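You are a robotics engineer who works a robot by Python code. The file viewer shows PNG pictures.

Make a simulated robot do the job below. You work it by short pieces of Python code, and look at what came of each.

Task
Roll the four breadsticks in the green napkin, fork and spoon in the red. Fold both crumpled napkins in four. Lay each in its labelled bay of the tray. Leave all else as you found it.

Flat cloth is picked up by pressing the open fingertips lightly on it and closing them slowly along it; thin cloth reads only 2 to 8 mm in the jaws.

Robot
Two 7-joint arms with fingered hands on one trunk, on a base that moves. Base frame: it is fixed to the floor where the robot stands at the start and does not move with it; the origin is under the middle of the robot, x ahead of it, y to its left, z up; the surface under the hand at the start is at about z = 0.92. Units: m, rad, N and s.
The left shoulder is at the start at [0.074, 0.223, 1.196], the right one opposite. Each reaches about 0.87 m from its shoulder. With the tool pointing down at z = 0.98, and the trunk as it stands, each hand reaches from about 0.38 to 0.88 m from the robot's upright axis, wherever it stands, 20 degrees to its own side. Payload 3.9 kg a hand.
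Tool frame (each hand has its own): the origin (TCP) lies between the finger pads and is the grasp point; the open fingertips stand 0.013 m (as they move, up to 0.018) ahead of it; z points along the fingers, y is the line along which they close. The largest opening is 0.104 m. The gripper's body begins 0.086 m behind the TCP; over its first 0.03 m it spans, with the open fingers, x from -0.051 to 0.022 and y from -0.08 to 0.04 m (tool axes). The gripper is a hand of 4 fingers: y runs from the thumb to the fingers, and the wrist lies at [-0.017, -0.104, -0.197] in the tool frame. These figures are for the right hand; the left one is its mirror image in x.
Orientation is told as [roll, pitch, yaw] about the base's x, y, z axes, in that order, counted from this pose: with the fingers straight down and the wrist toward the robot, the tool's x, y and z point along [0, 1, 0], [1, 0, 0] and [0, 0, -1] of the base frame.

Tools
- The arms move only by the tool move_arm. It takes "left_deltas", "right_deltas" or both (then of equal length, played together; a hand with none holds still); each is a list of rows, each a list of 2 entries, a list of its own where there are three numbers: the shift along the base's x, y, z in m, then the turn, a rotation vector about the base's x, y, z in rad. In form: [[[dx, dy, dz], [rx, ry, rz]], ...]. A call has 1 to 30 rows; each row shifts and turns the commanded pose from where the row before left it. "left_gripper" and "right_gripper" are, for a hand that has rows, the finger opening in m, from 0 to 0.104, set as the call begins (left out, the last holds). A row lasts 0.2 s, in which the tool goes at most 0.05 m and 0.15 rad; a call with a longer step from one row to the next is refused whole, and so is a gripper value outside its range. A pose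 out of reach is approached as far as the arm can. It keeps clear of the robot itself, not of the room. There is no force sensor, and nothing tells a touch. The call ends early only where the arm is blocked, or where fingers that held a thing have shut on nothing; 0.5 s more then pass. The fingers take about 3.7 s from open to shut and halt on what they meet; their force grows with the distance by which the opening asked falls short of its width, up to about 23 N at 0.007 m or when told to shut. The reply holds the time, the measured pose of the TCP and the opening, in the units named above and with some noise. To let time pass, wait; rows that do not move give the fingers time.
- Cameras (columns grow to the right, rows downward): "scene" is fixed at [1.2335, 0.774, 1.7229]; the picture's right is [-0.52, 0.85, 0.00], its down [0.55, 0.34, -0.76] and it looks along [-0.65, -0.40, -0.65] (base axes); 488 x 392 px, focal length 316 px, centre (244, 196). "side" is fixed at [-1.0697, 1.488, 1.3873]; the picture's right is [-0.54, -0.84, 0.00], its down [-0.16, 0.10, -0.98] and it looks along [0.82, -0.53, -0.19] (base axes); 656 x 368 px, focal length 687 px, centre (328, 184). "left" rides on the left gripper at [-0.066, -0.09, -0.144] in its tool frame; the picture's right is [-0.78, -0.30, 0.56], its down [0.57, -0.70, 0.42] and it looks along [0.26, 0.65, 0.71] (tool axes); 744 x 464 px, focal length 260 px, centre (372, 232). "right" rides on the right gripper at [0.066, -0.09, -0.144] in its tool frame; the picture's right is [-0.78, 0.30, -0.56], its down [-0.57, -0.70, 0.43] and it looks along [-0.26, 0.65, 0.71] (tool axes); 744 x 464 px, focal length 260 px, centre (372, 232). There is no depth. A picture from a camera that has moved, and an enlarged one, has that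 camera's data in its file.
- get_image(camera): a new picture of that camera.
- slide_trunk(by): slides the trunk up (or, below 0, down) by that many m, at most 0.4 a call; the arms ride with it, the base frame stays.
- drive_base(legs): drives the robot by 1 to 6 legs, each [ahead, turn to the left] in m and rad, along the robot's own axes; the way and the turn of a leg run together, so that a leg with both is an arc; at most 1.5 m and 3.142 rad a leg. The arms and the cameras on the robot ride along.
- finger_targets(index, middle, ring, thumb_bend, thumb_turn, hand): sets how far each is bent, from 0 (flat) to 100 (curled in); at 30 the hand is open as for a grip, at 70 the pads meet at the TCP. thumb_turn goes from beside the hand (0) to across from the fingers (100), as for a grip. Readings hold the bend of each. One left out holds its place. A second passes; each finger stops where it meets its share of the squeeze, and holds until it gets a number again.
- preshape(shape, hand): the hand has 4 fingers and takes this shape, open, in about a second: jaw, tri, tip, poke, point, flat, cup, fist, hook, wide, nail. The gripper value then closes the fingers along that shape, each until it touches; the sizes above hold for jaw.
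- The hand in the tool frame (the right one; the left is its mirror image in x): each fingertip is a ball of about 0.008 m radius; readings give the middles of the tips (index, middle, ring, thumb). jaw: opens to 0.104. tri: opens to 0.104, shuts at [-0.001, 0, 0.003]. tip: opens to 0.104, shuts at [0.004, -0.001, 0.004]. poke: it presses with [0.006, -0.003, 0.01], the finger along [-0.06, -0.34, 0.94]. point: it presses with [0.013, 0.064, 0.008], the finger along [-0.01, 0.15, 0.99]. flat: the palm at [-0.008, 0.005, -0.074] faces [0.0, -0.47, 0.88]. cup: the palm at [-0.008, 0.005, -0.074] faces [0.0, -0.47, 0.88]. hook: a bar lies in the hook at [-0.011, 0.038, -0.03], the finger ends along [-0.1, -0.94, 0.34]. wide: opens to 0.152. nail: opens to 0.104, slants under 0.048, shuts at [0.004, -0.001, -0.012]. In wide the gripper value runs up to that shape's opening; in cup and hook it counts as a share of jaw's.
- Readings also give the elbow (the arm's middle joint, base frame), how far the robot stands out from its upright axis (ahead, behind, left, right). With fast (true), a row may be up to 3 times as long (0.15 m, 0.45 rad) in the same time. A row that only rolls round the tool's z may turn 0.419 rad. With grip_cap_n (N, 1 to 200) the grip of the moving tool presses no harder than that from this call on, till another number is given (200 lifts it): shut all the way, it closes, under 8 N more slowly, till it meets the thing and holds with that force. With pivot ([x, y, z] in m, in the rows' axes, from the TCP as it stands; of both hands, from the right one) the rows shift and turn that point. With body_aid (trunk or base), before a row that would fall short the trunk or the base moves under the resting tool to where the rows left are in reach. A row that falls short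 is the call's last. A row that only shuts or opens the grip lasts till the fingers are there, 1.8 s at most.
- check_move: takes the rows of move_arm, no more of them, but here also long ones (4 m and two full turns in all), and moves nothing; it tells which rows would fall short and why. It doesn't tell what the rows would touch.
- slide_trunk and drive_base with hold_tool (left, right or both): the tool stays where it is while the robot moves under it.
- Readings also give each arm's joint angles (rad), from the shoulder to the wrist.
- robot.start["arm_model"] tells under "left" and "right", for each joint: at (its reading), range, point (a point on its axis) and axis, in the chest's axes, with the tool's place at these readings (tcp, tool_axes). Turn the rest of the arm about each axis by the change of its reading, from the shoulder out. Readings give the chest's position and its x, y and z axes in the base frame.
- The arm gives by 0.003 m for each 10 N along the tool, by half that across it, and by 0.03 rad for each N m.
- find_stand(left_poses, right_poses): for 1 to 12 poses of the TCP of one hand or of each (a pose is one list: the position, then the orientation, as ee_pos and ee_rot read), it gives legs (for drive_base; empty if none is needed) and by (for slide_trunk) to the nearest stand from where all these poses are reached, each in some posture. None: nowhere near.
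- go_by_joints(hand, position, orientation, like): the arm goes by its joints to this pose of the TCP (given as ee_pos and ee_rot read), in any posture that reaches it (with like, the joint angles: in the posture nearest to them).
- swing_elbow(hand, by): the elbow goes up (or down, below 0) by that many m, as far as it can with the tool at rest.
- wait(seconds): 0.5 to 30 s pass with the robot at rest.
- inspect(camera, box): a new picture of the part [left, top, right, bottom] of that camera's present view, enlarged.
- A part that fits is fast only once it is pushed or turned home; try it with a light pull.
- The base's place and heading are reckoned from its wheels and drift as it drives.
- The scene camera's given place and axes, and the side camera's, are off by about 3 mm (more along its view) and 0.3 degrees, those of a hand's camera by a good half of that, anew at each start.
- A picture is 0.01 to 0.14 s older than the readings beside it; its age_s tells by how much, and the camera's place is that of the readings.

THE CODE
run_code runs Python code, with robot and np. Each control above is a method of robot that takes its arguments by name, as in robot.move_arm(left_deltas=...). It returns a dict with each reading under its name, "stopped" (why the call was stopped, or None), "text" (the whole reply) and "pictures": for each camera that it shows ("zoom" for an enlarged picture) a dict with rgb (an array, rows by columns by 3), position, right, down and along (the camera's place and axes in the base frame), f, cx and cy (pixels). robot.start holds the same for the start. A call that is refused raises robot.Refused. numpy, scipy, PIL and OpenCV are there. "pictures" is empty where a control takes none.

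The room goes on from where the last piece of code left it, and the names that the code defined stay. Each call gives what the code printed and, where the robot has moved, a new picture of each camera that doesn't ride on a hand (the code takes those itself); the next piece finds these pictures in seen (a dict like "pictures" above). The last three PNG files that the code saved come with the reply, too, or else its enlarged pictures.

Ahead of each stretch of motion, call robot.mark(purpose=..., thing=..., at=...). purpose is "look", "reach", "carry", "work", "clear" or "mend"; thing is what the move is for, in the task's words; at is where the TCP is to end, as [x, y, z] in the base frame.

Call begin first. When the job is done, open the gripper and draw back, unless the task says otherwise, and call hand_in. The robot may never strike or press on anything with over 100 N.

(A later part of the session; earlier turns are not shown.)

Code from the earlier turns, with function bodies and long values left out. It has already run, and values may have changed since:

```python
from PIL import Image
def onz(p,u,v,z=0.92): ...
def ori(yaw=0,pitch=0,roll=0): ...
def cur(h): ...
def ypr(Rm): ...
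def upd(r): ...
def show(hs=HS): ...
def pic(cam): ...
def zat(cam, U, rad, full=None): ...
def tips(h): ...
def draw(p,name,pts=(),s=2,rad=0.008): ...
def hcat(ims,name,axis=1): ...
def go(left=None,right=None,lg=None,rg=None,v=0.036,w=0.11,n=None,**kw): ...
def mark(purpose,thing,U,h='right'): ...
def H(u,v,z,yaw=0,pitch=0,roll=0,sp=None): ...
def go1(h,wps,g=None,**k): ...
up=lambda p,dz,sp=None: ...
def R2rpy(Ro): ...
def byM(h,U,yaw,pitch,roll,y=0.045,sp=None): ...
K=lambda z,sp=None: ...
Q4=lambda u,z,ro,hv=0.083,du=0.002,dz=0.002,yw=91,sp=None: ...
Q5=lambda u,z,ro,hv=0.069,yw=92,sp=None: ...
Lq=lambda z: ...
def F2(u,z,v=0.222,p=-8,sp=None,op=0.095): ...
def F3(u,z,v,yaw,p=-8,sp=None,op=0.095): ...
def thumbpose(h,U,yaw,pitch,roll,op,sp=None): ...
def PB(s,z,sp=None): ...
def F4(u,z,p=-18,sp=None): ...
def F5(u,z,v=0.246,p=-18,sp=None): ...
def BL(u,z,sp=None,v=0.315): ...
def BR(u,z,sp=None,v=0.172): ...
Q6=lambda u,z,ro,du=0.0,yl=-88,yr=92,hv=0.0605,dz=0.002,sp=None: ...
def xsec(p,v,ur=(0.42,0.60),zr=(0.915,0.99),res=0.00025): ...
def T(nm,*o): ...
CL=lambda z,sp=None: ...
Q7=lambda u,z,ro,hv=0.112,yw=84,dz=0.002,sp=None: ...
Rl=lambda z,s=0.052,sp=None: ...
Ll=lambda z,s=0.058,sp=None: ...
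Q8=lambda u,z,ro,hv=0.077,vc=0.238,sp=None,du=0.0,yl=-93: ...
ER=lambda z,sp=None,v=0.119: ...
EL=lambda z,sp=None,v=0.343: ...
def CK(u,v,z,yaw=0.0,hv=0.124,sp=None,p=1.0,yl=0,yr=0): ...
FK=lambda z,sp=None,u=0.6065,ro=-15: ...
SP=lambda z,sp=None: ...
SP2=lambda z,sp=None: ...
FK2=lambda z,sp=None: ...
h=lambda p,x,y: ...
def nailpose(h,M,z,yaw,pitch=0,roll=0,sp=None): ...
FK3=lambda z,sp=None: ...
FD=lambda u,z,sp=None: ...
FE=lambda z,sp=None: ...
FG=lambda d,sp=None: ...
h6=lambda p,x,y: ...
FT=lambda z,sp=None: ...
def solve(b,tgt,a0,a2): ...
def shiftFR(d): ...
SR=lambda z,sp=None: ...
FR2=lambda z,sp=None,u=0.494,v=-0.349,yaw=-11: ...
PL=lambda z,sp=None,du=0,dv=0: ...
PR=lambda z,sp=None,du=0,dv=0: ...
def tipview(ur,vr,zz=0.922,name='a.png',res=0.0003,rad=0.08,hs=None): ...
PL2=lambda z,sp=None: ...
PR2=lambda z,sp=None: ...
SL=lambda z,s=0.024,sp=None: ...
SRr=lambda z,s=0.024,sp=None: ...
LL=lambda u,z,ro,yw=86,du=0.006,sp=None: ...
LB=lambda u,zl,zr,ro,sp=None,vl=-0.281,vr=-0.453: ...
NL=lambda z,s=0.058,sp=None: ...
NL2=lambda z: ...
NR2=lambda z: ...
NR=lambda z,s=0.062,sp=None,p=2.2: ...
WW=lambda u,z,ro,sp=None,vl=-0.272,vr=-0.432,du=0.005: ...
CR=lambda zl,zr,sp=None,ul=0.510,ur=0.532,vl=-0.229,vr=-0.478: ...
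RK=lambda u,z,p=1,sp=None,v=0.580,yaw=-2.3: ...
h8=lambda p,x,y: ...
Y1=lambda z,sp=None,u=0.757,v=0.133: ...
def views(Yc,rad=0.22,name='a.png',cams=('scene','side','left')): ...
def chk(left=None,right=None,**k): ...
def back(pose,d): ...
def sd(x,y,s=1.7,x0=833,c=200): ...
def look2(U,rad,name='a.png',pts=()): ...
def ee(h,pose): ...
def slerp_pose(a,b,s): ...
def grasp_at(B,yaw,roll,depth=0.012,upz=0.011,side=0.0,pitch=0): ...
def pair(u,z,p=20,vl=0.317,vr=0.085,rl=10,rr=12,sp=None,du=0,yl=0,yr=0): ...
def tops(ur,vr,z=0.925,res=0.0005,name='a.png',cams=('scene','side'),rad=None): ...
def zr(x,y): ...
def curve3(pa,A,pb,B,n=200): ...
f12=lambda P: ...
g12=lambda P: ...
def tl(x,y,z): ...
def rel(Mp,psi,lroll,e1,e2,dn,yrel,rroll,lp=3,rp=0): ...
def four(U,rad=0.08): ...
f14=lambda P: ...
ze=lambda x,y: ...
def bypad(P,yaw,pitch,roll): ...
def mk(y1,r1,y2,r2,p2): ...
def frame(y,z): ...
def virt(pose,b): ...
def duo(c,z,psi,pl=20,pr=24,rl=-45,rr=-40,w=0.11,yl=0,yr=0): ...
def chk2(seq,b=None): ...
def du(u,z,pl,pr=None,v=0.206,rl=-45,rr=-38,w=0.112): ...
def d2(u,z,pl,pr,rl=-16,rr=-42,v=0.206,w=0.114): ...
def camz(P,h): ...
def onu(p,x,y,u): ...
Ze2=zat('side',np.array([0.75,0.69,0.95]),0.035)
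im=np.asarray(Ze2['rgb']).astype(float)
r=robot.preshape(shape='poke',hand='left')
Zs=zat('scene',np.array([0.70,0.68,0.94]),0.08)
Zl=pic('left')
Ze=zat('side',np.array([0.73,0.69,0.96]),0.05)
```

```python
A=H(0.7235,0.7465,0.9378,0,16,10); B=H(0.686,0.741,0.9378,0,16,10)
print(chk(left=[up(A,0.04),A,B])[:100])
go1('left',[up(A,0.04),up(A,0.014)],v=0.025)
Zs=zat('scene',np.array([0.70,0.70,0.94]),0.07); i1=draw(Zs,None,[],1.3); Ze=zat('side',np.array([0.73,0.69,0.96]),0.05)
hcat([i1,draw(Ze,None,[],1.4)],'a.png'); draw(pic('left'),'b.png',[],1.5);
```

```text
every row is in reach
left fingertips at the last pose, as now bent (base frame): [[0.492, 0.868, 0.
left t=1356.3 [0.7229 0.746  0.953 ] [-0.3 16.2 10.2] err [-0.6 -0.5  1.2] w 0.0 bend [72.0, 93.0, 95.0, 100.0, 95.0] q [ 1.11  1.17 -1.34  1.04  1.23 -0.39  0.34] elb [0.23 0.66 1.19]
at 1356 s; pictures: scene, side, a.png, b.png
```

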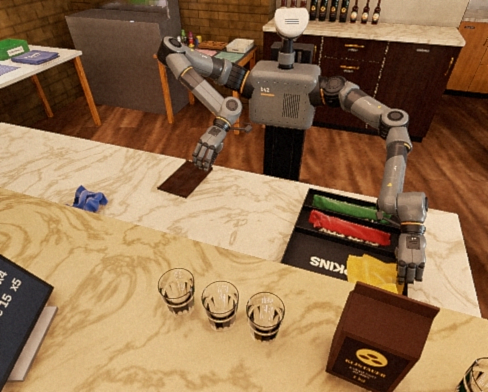

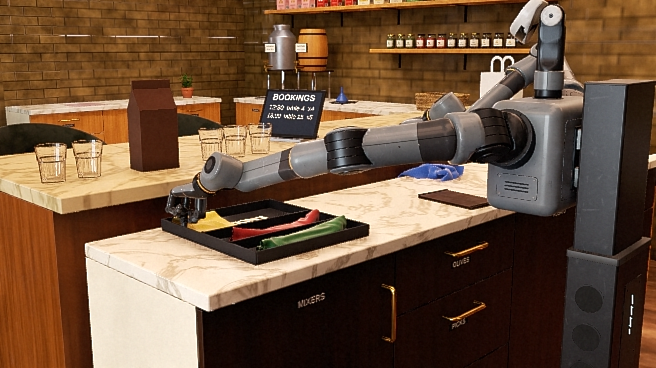

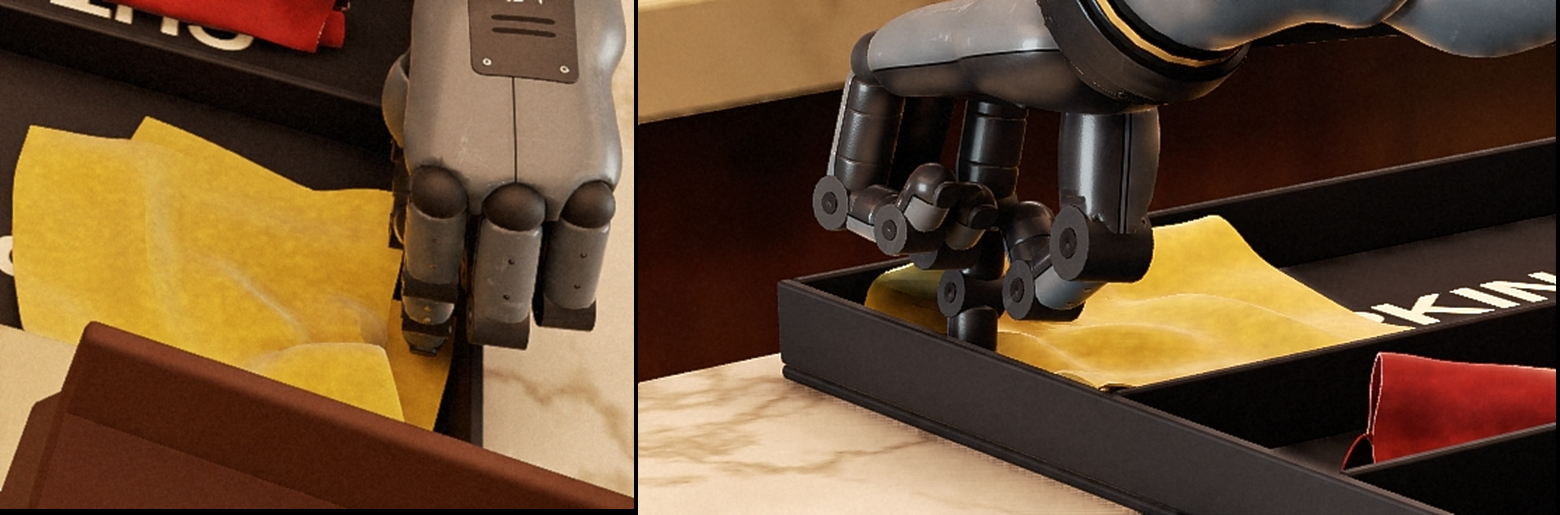

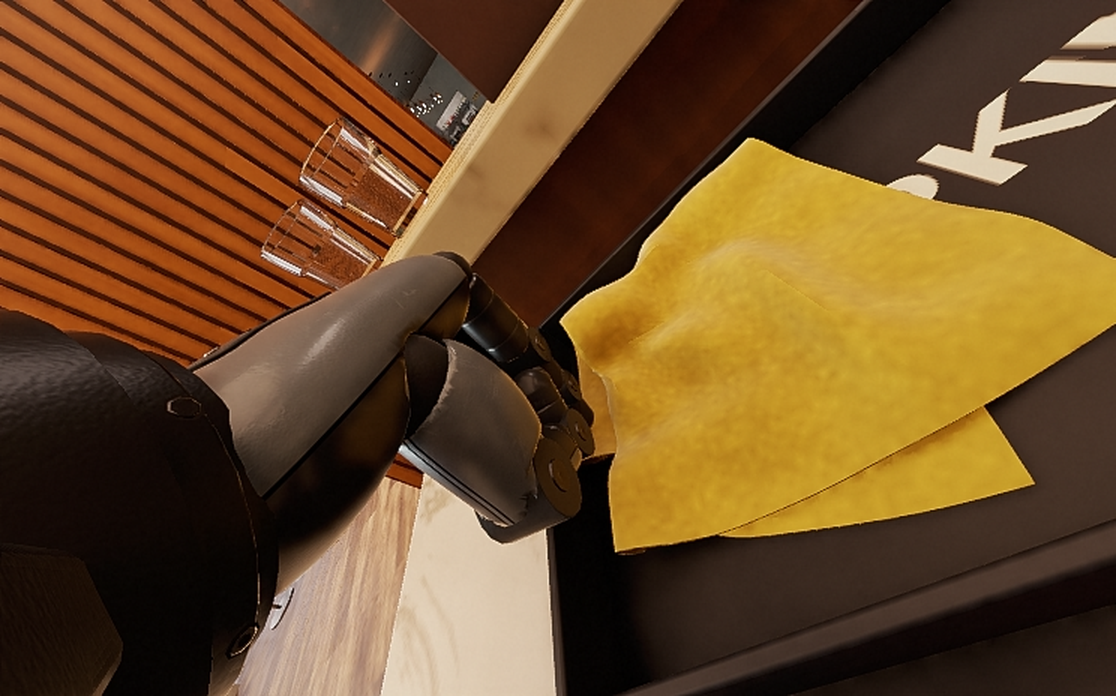

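```python
go1('left',[A],v=0.008)
go1('left',[B],v=0.008)
Zs=zat('scene',np.array([0.70,0.68,0.94]),0.08); i1=draw(Zs,None,[],1.3); Ze=zat('side',np.array([0.73,0.69,0.96]),0.05)
hcat([i1,draw(Ze,None,[],1.4)],'a.png'); Zl=pic('left'); draw(Zl,'b.png',[],1.5);
```

```text
left t=1357.1 [0.7232 0.7459 0.9431] [-0.2 16.5 10.2] err [-0.3 -0.6  5.3] w 0.0 bend [72.0, 93.0, 95.0, 100.0, 100.0] q [ 1.09  1.15 -1.33  1.02  1.22 -0.36  0.34] elb [0.24 0.66 1.18]
left t=1358.6 [0.6859 0.7399 0.941 ] [-0.2 16.2 10.1] err [-0.1 -1.1  3.2] w 0.0 bend [71.0, 93.0, 95.0, 100.0, 100.0] q [ 1.    1.31 -1.32  1.27  0.98 -0.36  0.61] elb [0.2  0.69 1.19]
at 1359 s; pictures: scene, side, a.png, b.png
```

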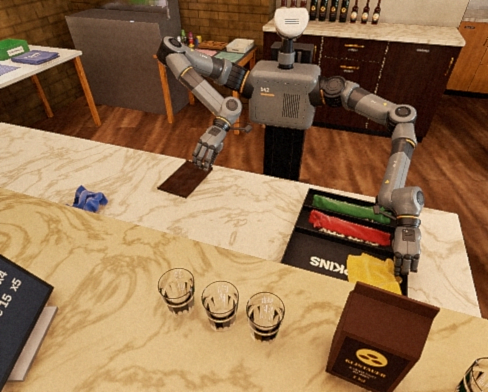

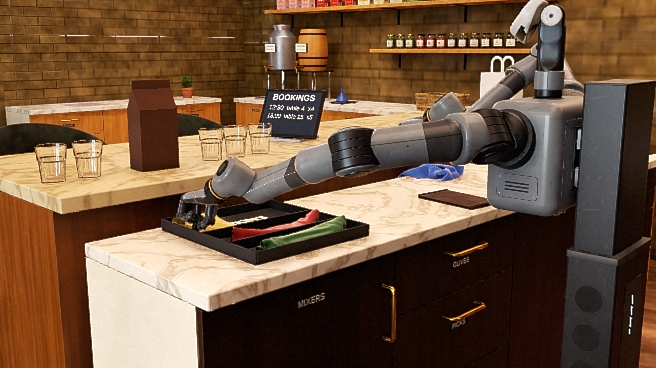

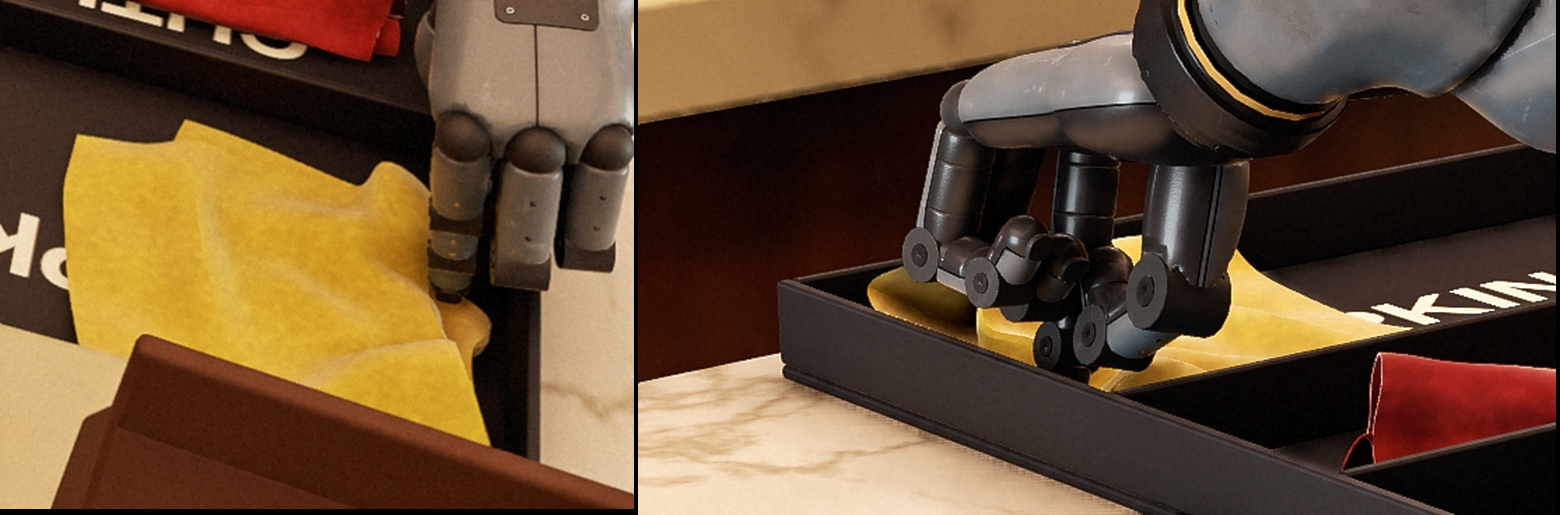

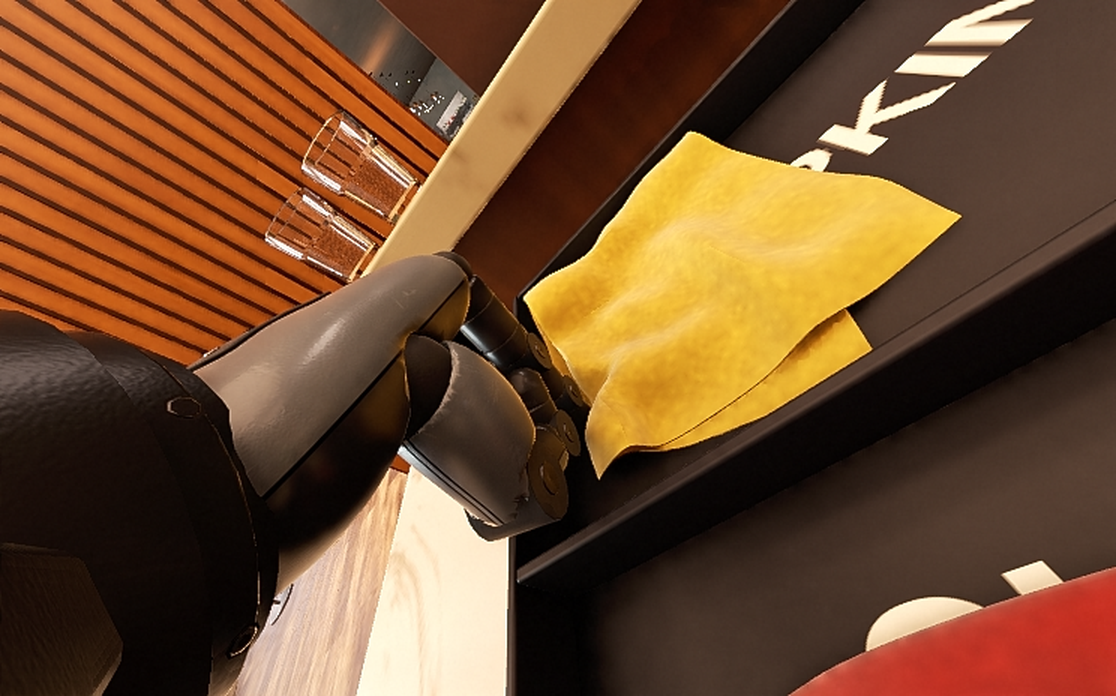

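```python
go1('left',[H(0.686,0.742,0.965,0,16,10),H(0.665,0.73,1.01,0,16,8)],v=0.025)
Zs=zat('scene',np.array([0.70,0.68,0.94]),0.08); Zl=pic('left'); Ze=zat('side',np.array([0.73,0.69,0.96]),0.05)
hcat([draw(Zs,None,[],1.5),draw(Ze,None,[],1.4)],'a.png'); draw(Zl,'b.png',[],1.7);
```

```text
left t=1359.9 [0.6639 0.7296 1.0112] [-0.  15.9  8.1] err [-1.1 -0.4  1.2] w 0.0 bend [71.0, 93.0, 95.0, 100.0, 100.0] q [ 1.08  1.48 -1.28  1.47  1.14 -0.47  0.53] elb [0.17 0.7  1.23]
at 1360 s; pictures: scene, side, a.png, b.png
```

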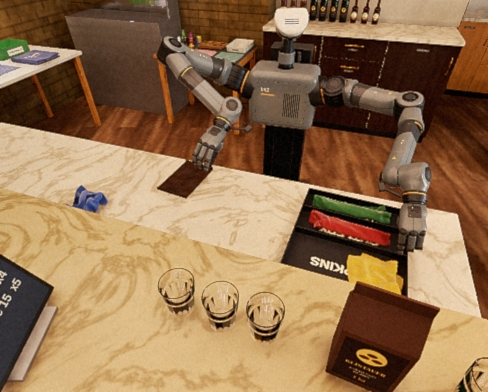

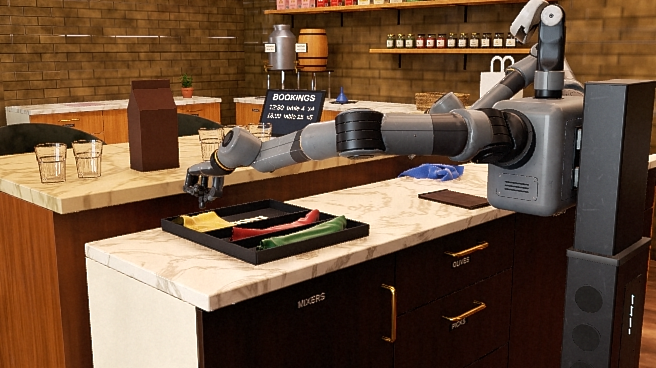

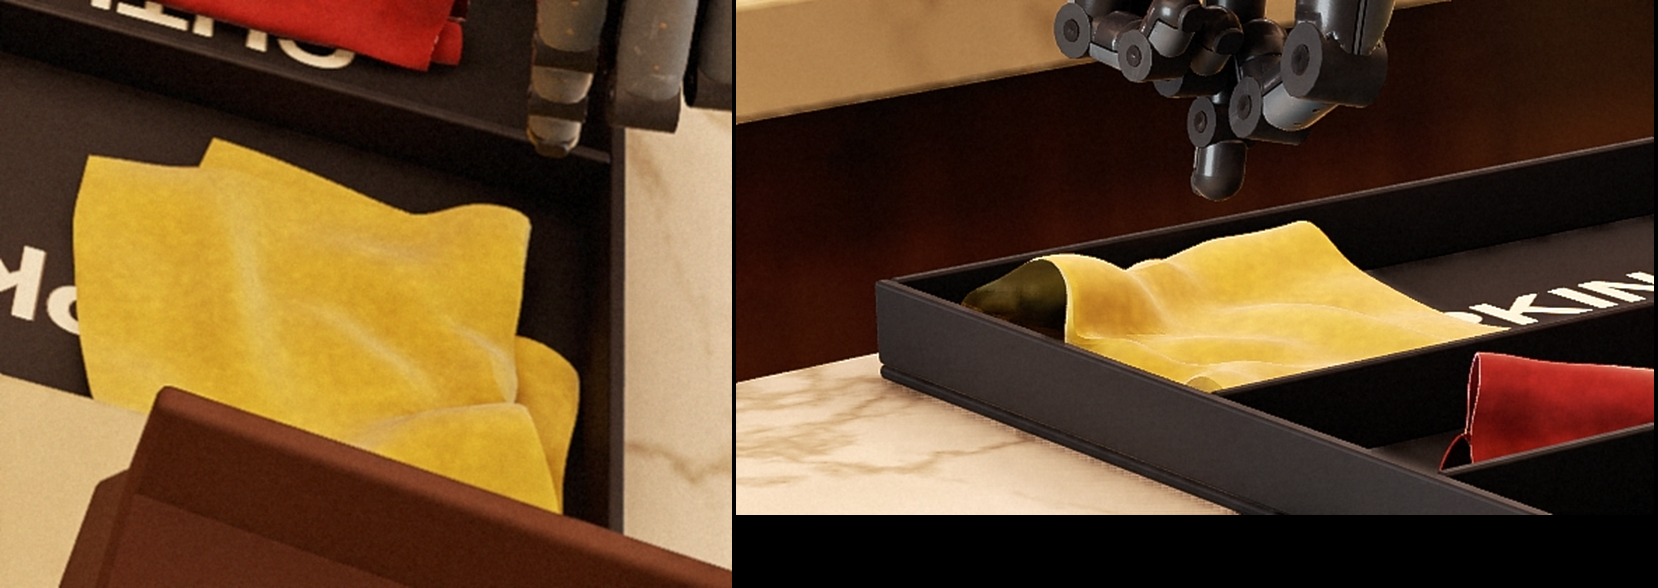

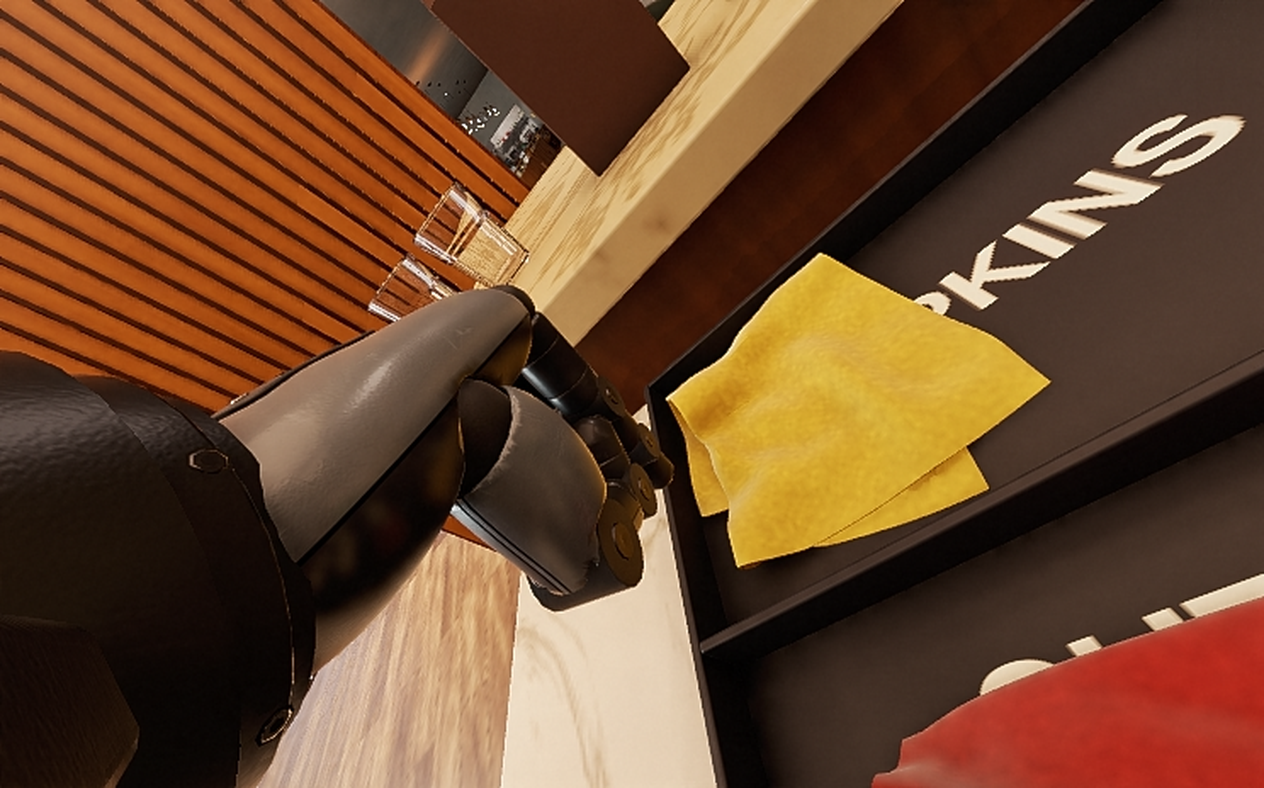

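```python
T('bottom left corner',(Zs,576/1.5,372/1.5),(Zl,702/1.7,517/1.7))
T('top left corner',(Zs,529/1.5,222/1.5),(Zl,738/1.7,568/1.7))
T('L4',(Zs,90/1.5,156/1.5),(Zl,1050/1.7,381/1.7))
T('L3',(Zs,213/1.5,138/1.5),(Zl,989/1.7,489/1.7))
T('fold right',(Ze,(1305-736)/1.4,221/1.4),(Zl,821/1.7,253/1.7))
T('fold left top',(Ze,(1050-736)/1.4,258/1.4),(Zl,668/1.7,399/1.7))
T('fold left top',(Zs,527/1.5,407/1.5),(Zl,668/1.7,399/1.7))
Zl2=zat('left',np.array([0.72,0.68,0.935]),0.085); draw(Zl2,'b.png',[],1.7)
Ze2=zat('side',np.array([0.75,0.69,0.95]),0.035)
im=np.asarray(Ze2['rgb']).astype(float); Image.fromarray((255*(im/255)**0.65).astype(np.uint8)).resize((1312,736)).save('a.png')
```

```text
bottom left corner [0.7014 0.7506 0.93  ] [2.2 2.2]
top left corner [0.6541 0.7328 0.9429] [1.6 1.6]
L4 [0.6609 0.5922 0.928 ] [1.5 1.5]
L3 [0.6378 0.633  0.9275] [1.8 1.8]
fold right [0.7915 0.6075 0.9502] [3.6 3.6]
fold left top [0.7559 0.7284 0.9659] [4.2 4.2]
fold left top [0.7539 0.7245 0.971 ] [3.8 3.8]
at 1360 s; pictures: b.png, a.png
```

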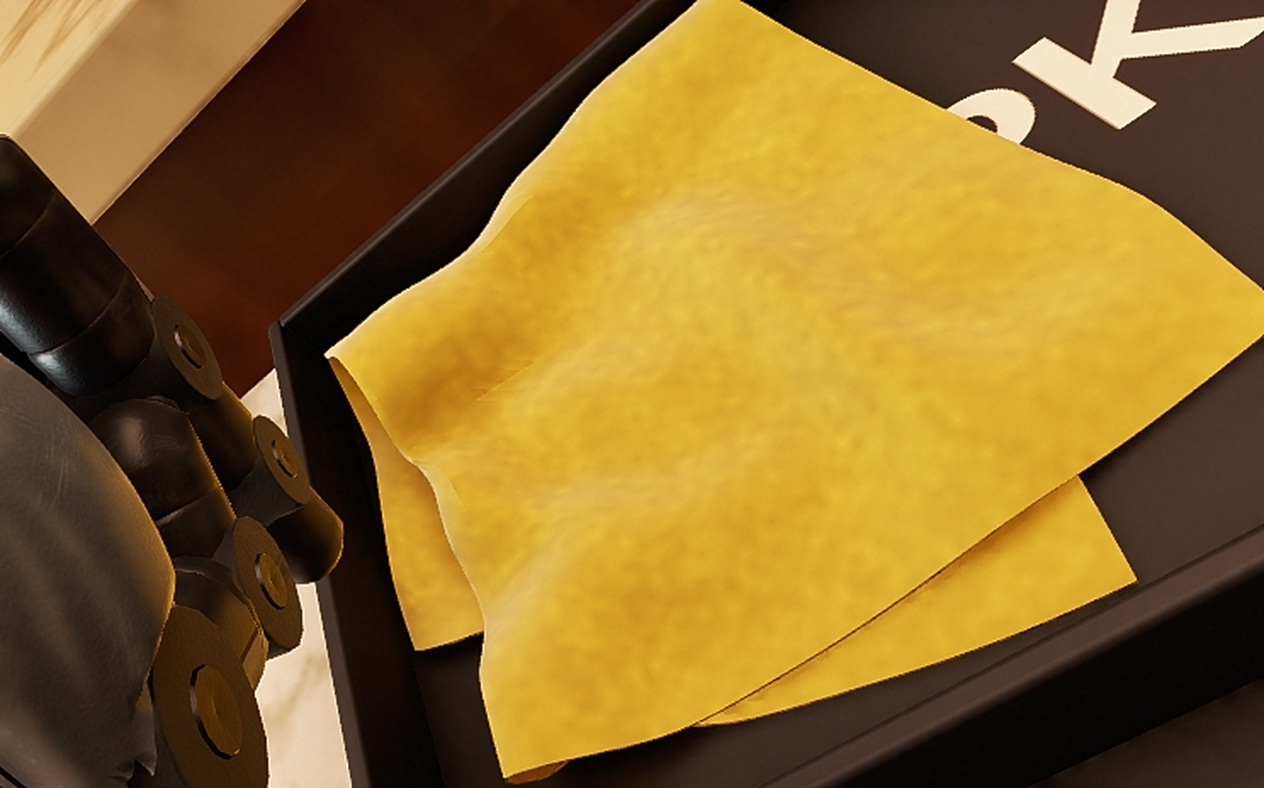

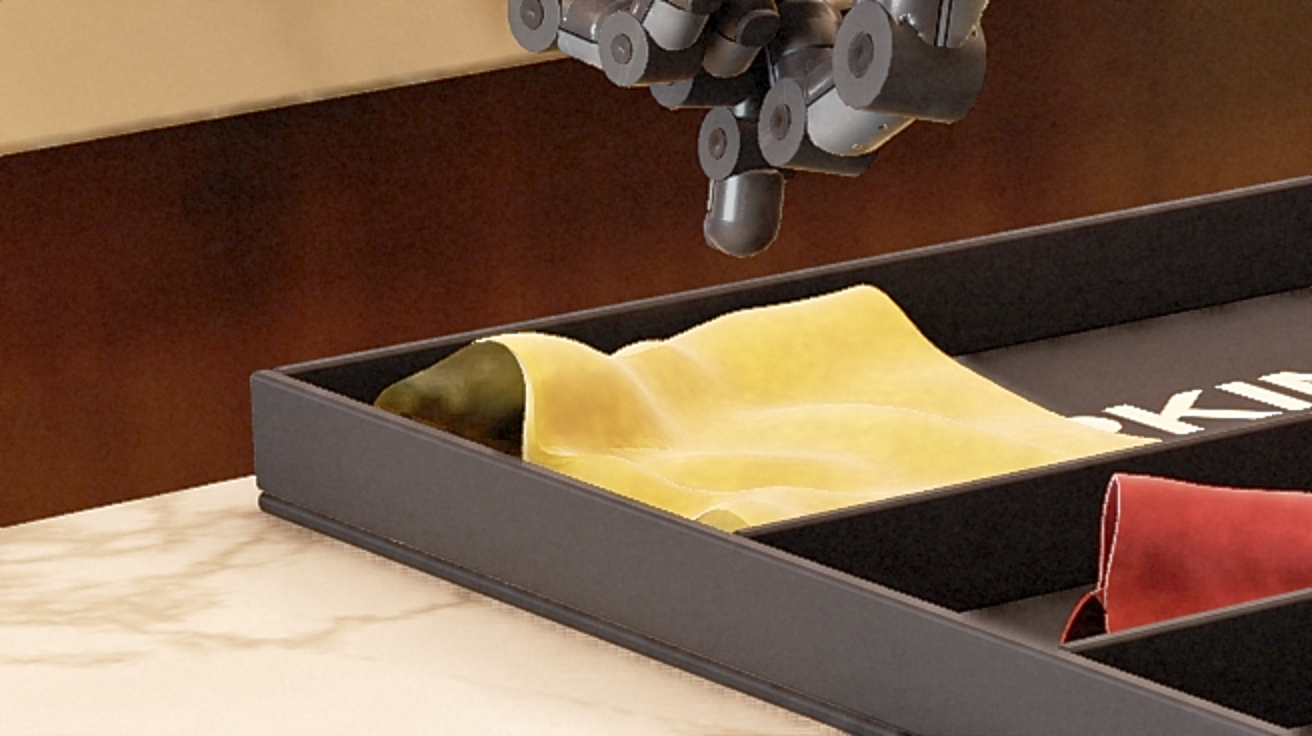

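```python
U=np.array([0.72,-0.41,0.94])
Zs=zat('scene',U,0.13); Ze=zat('side',U,0.1); Zr=zat('right',U,0.13)
hcat([draw(Zs,None,[],1.5),draw(Ze,None,[],1.4)],'a.png'); draw(Zr,'b.png',[],1.5);
```

```text
at 1360 s; pictures: a.png, b.png
```

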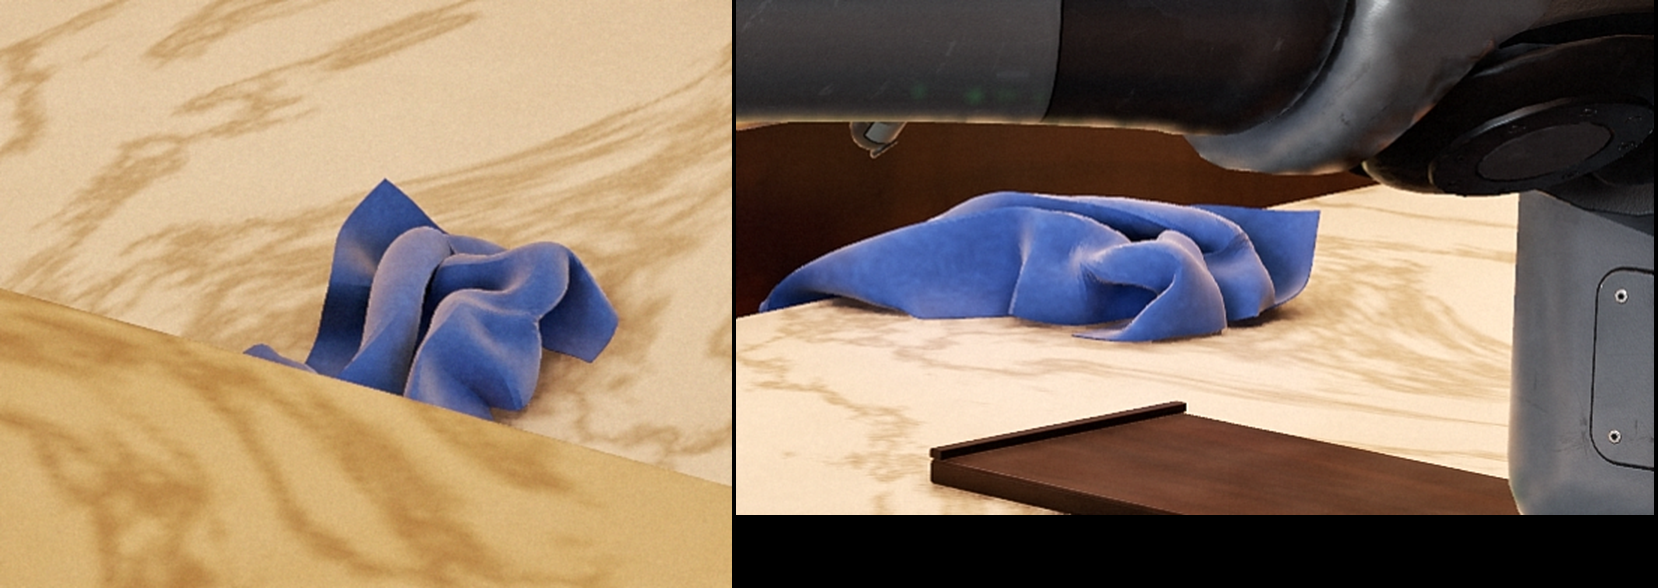

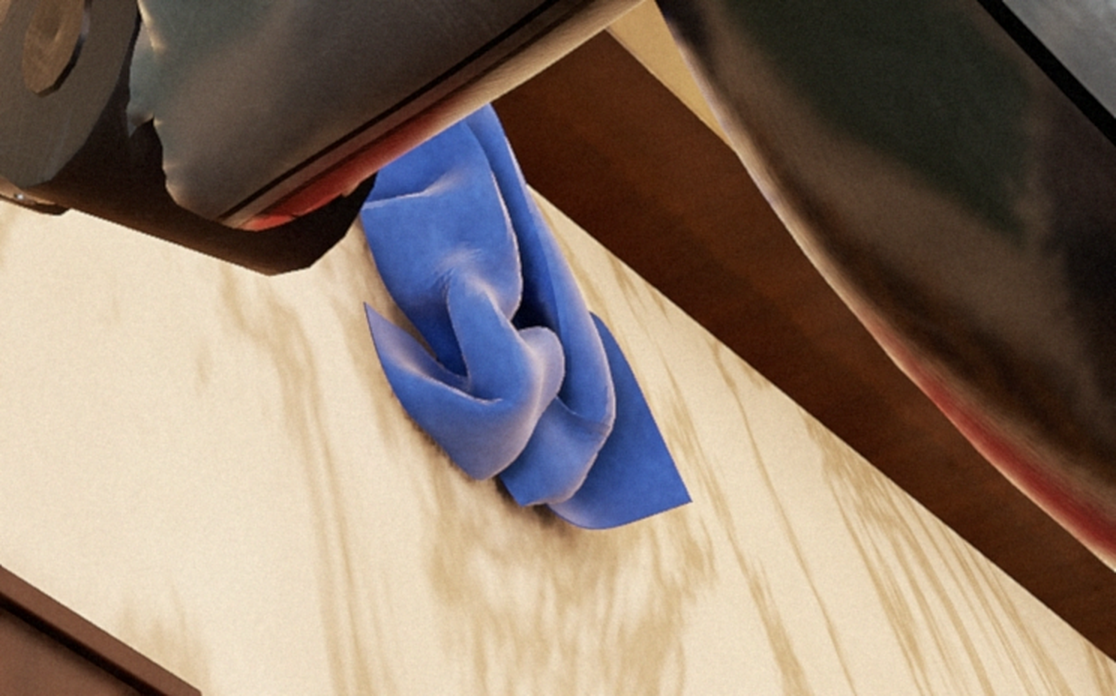

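```python
E=lambda x,y:((x-736)/1.4,y/1.4)
C0=T('corner',(Zs,385/1.5,179/1.5),(Ze,*E(1320,211)),(Zr,691/1.5,502/1.5))
T('corner2',(Zs,590/1.5,362/1.5),(Ze,*E(1072,337)),(Zr,364/1.5,303/1.5))
# top edge (runs away from the corner), and the edge that goes down
A=[(360/1.5,205/1.5),(336/1.5,235/1.5),(328/1.5,290/1.5)]
print(curve3(Zs,A,Zr,[(691/1.5,502/1.5),(660/1.5,425/1.5),(625/1.5,355/1.5),(595/1.5,315/1.5)]).round(4))
A=[E(1316,245),E(1310,278),E(1295,298),E(1272,306)]
print(curve3(Ze,A,Zr,[(691/1.5,502/1.5),(640/1.5,518/1.5),(600/1.5,529/1.5),(570/1.5,523/1.5),(548/1.5,505/1.5)]).round(4))
A=[E(1280,209),E(1240,206),E(1215,205)]
print(curve3(Ze,A,Zr,[(691/1.5,502/1.5),(660/1.5,425/1.5),(625/1.5,355/1.5),(595/1.5,315/1.5)]).round(4))
# the ridge beside it
A=[(380/1.5,262/1.5),(400/1.5,235/1.5),(428/1.5,227/1.5),(448/1.5,240/1.5)]
print(curve3(Zs,A,Zr,[(585/1.5,310/1.5),(608/1.5,370/1.5),(614/1.5,420/1.5),(595/1.5,465/1.5),(565/1.5,500/1.5)]).round(4))
```

```text
corner [ 0.6697 -0.4323  0.9621] [0.9 2.8 3.1]
corner2 [ 0.7083 -0.3064  0.9195] [0.3 2.  2.1]
[[ 0.6876 -0.4325  0.9599  0.    ]
 [ 0.7073 -0.4289  0.9588  0.    ]
 [ 0.7312 -0.4163  0.953   0.0028]]
[[ 0.6572 -0.4073  0.9535  0.    ]
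 [ 0.6565 -0.4026  0.9398  0.    ]
 [ 0.6577 -0.3935  0.932   0.    ]
 [ 0.6613 -0.3829  0.93    0.0008]]
[[ 0.6839 -0.4187  0.9647  0.    ]
 [ 0.6995 -0.4111  0.965   0.    ]
 [ 0.7085 -0.4052  0.9651  0.    ]]
[[ 0.718  -0.3949  0.9608  0.    ]
 [ 0.69   -0.4128  0.9495  0.    ]
 [ 0.6939 -0.3884  0.9636  0.    ]
 [ 0.6738 -0.4054  0.9358  0.    ]]
at 1360 s; pictures: none, as the robot has not moved
```

```python
Rg=frame((0,-0.985,-0.17),(0.57,0.14,-0.81)); print(ypr(Rg))
Pp=np.array([0.679,-0.421,0.953]); G=(tuple(Pp-Rg[:,2]*0.0035),Rg)
mid=slerp_pose(cur('right'),back(G,0.09),0.5); mid=((0.56,-0.2,1.10),mid[1])
wr=[mid,back(G,0.10),back(G,0.06)]
print(chk(right=wr+[G])[:300])
r=robot.preshape(shape='jaw',hand='left'); upd(r)
wl=[H(0.62,0.64,1.08,-5,18,4),H(0.58,0.56,1.12,-15,22,0),H(0.56,0.53,1.13,-20,25,0)]
mark('reach','blue napkin',G[0],'right')
go(left=wl,right=wr,lg=0.04,rg=0.03,v=0.04)
Zs,Ze,Zl,Zr=four((0.675,-0.425,0.96),0.05)
```

```text
[-90.   -9.8  34.7]
every row is in reach
right fingertips at the last pose, as now bent (base frame): [[0.747, -0.283, 0.959], [0.731, -0.285, 0.948], [0.713, -0.287, 0.939], [0.73, -0.243, 0.962]]
left t=1364.7 [0.5588 0.5299 1.131 ] [-20.2  25.   -0. ] err [-1.2 -0.1  1. ] w 0.0403 bend [55.0, 55.0, 54.0, 55.0, 100.0] q [ 1.1   1.9  -1.1   2.18  1.38 -0.35  0.51] elb [0.07 0.71 1.29]
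right t=1364.7 [ 0.641  -0.43    1.0053] [-89.9  -9.9  34.8] err [-1.8 -0.1  0.9] w 0.0293 bend [58.0, 59.0, 58.0, 59.0, 100.0] q [ 1.58  1.61 -2.08  1.4   1.21 -0.69  2.3 ] elb [ 0.19 -0.26  1.28]
at 1365 s; pictures: scene, side, b.png, a.png
```

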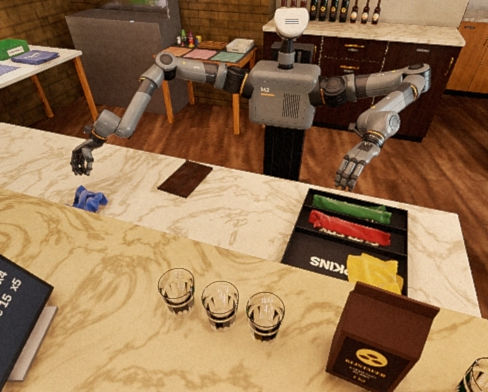

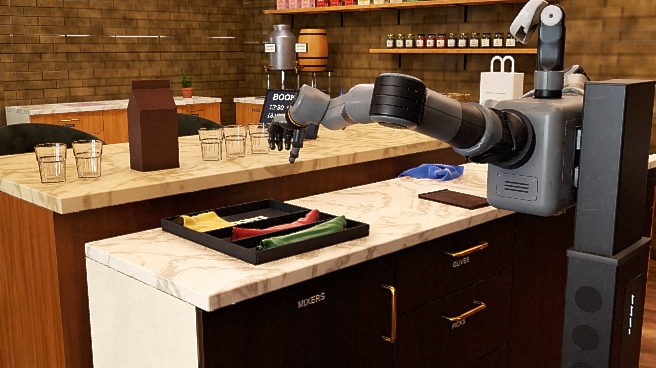

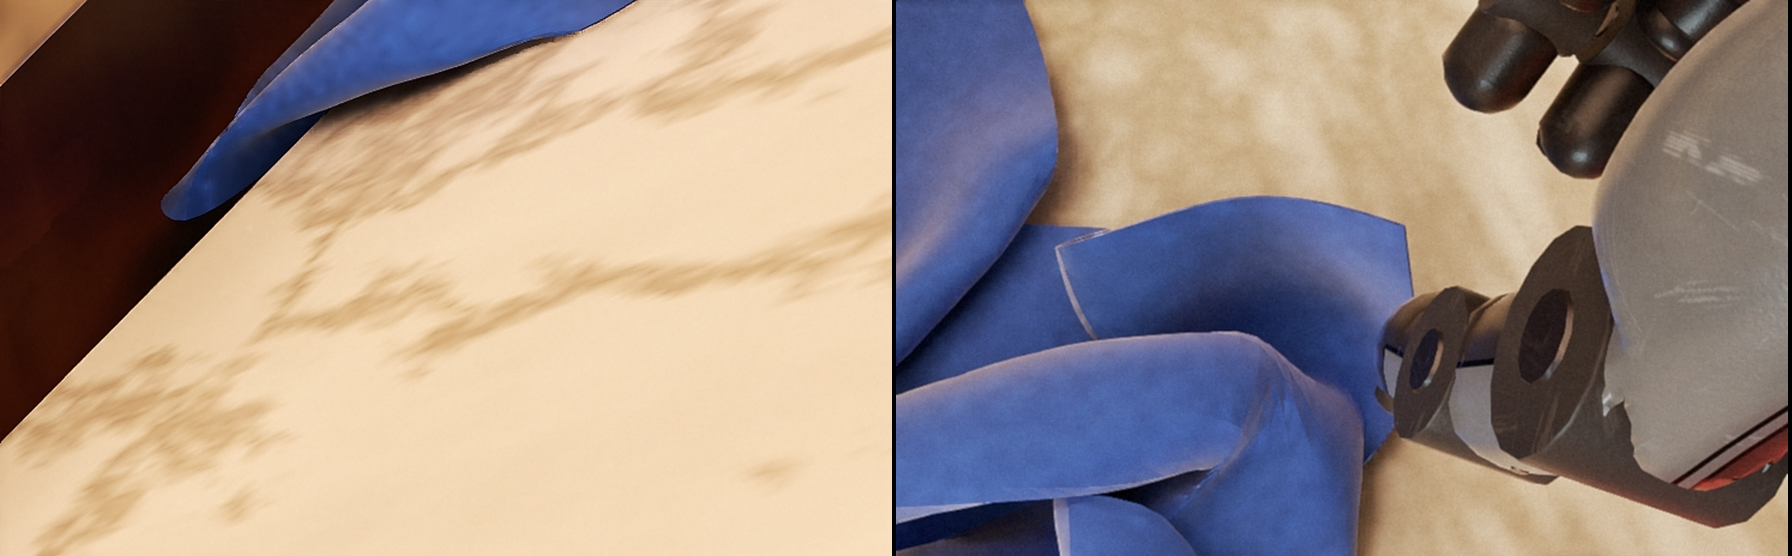

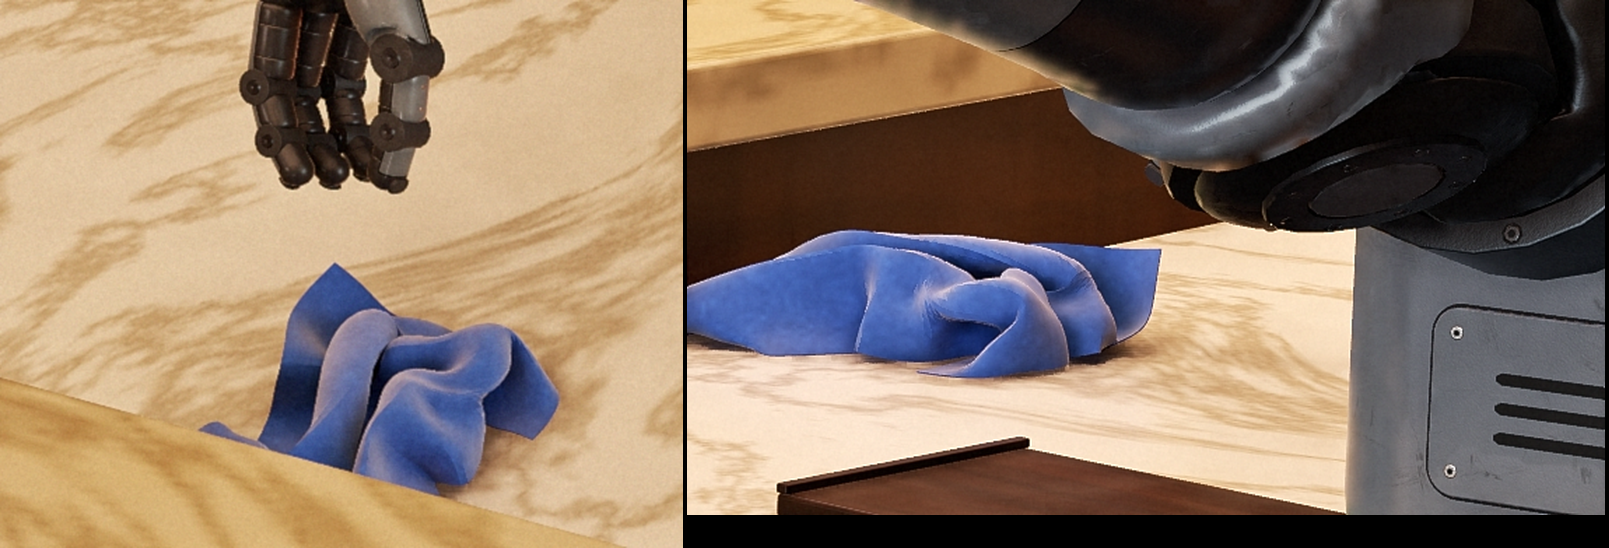

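```python
C0=T('corner',(Zs,335/1.4,263/1.4),(Zr,*zr(1406,226)),(Ze,*ze(1161,249)))
C1=T('corner s+r',(Zs,335/1.4,263/1.4),(Zr,*zr(1406,226)))
polyS=[(335/1.4,263/1.4),(310/1.4,288/1.4),(288/1.4,317/1.4),(280/1.4,370/1.4),(268/1.4,415/1.4),(258/1.4,440/1.4)]
print(curve3(Zr,[zr(1370,212),zr(1330,202),zr(1260,196),zr(1180,208)],Zs,polyS).round(4))
polyS=[(335/1.4,263/1.4),(360/1.4,287/1.4),(385/1.4,311/1.4),(400/1.4,325/1.4)]
print(curve3(Zr,[zr(1408,260),zr(1411,295)],Zs,polyS).round(4))
polyS=[(312/1.4,400/1.4),(322/1.4,360/1.4),(335/1.4,328/1.4),(352/1.4,311/1.4),(375/1.4,309/1.4),(395/1.4,316/1.4)]
print(curve3(Zr,[zr(1150,336),zr(1240,332),zr(1290,360),zr(1340,390)],Zs,polyS).round(4))
print(tips('right').round(4))
T('thumb',(Zs,392/1.4,178/1.4),(Zr,*zr(1418,355)))
T('index',(Zs,293/1.4,170/1.4),(Zr,*zr(1485,72)))
```

```text
corner [ 0.6696 -0.4343  0.9625] [1.4 4.1 3.7]
corner s+r [ 0.667  -0.4378  0.9584] [0.6 0.6]
[[ 0.676  -0.4402  0.9546  0.    ]
 [ 0.6846 -0.4404  0.9531  0.    ]
 [ 0.6987 -0.4382  0.9517  0.    ]
 [ 0.733  -0.4444  0.906   0.    ]]
[[ 0.6662 -0.434   0.9526  0.    ]
 [ 0.6651 -0.43    0.9444  0.    ]]
[[ 0.7064 -0.4069  0.9533  0.    ]
 [ 0.6916 -0.4128  0.951   0.    ]
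 [ 0.6817 -0.4114  0.948   0.    ]
 [ 0.6729 -0.4105  0.9396  0.    ]]
[[ 0.6508 -0.4528  1.0029]
 [ 0.6347 -0.451   0.9919]
 [ 0.6165 -0.4495  0.9832]
 [ 0.6425 -0.4054  1.0076]]
thumb [ 0.6473 -0.4054  1.002 ] [1.7 1.7]
index [ 0.6543 -0.4536  0.9999] [0.7 0.7]
at 1365 s; pictures: none, as the robot has not moved
```

```python
Rg=ori(-90,-1,24); Pp=np.array([0.6775,-0.438,0.9475]); G=(tuple(Pp-Rg[:,2]*0.0035),Rg)
print(chk(right=[back(G,0.03),G])[:300])
go1('right',[back(G,0.03),G],g=0.02,v=0.016)
print(tips('right').round(4))
Zs,Ze,Zl,Zr=four((0.675,-0.43,0.95),0.04)
```

```text
every row is in reach
right fingertips at the last pose, as now bent (base frame): [[0.751, -0.301, 0.955], [0.733, -0.305, 0.947], [0.714, -0.309, 0.941], [0.732, -0.257, 0.953]]
right t=1366.1 [ 0.6744 -0.4382  0.9513] [-90.2  -0.9  24.1] err [-1.7 -0.1  0.6] w 0.0199 bend [62.0, 63.0, 62.0, 62.0, 100.0] q [ 1.48  1.3  -2.14  1.07  1.31 -0.75  2.18] elb [ 0.26 -0.22  1.25]
[[ 0.6833 -0.4564  0.9506]
 [ 0.6661 -0.455   0.9427]
 [ 0.6466 -0.456   0.937 ]
 [ 0.676  -0.4192  0.9477]]
at 1366 s; pictures: scene, side, b.png, a.png
```

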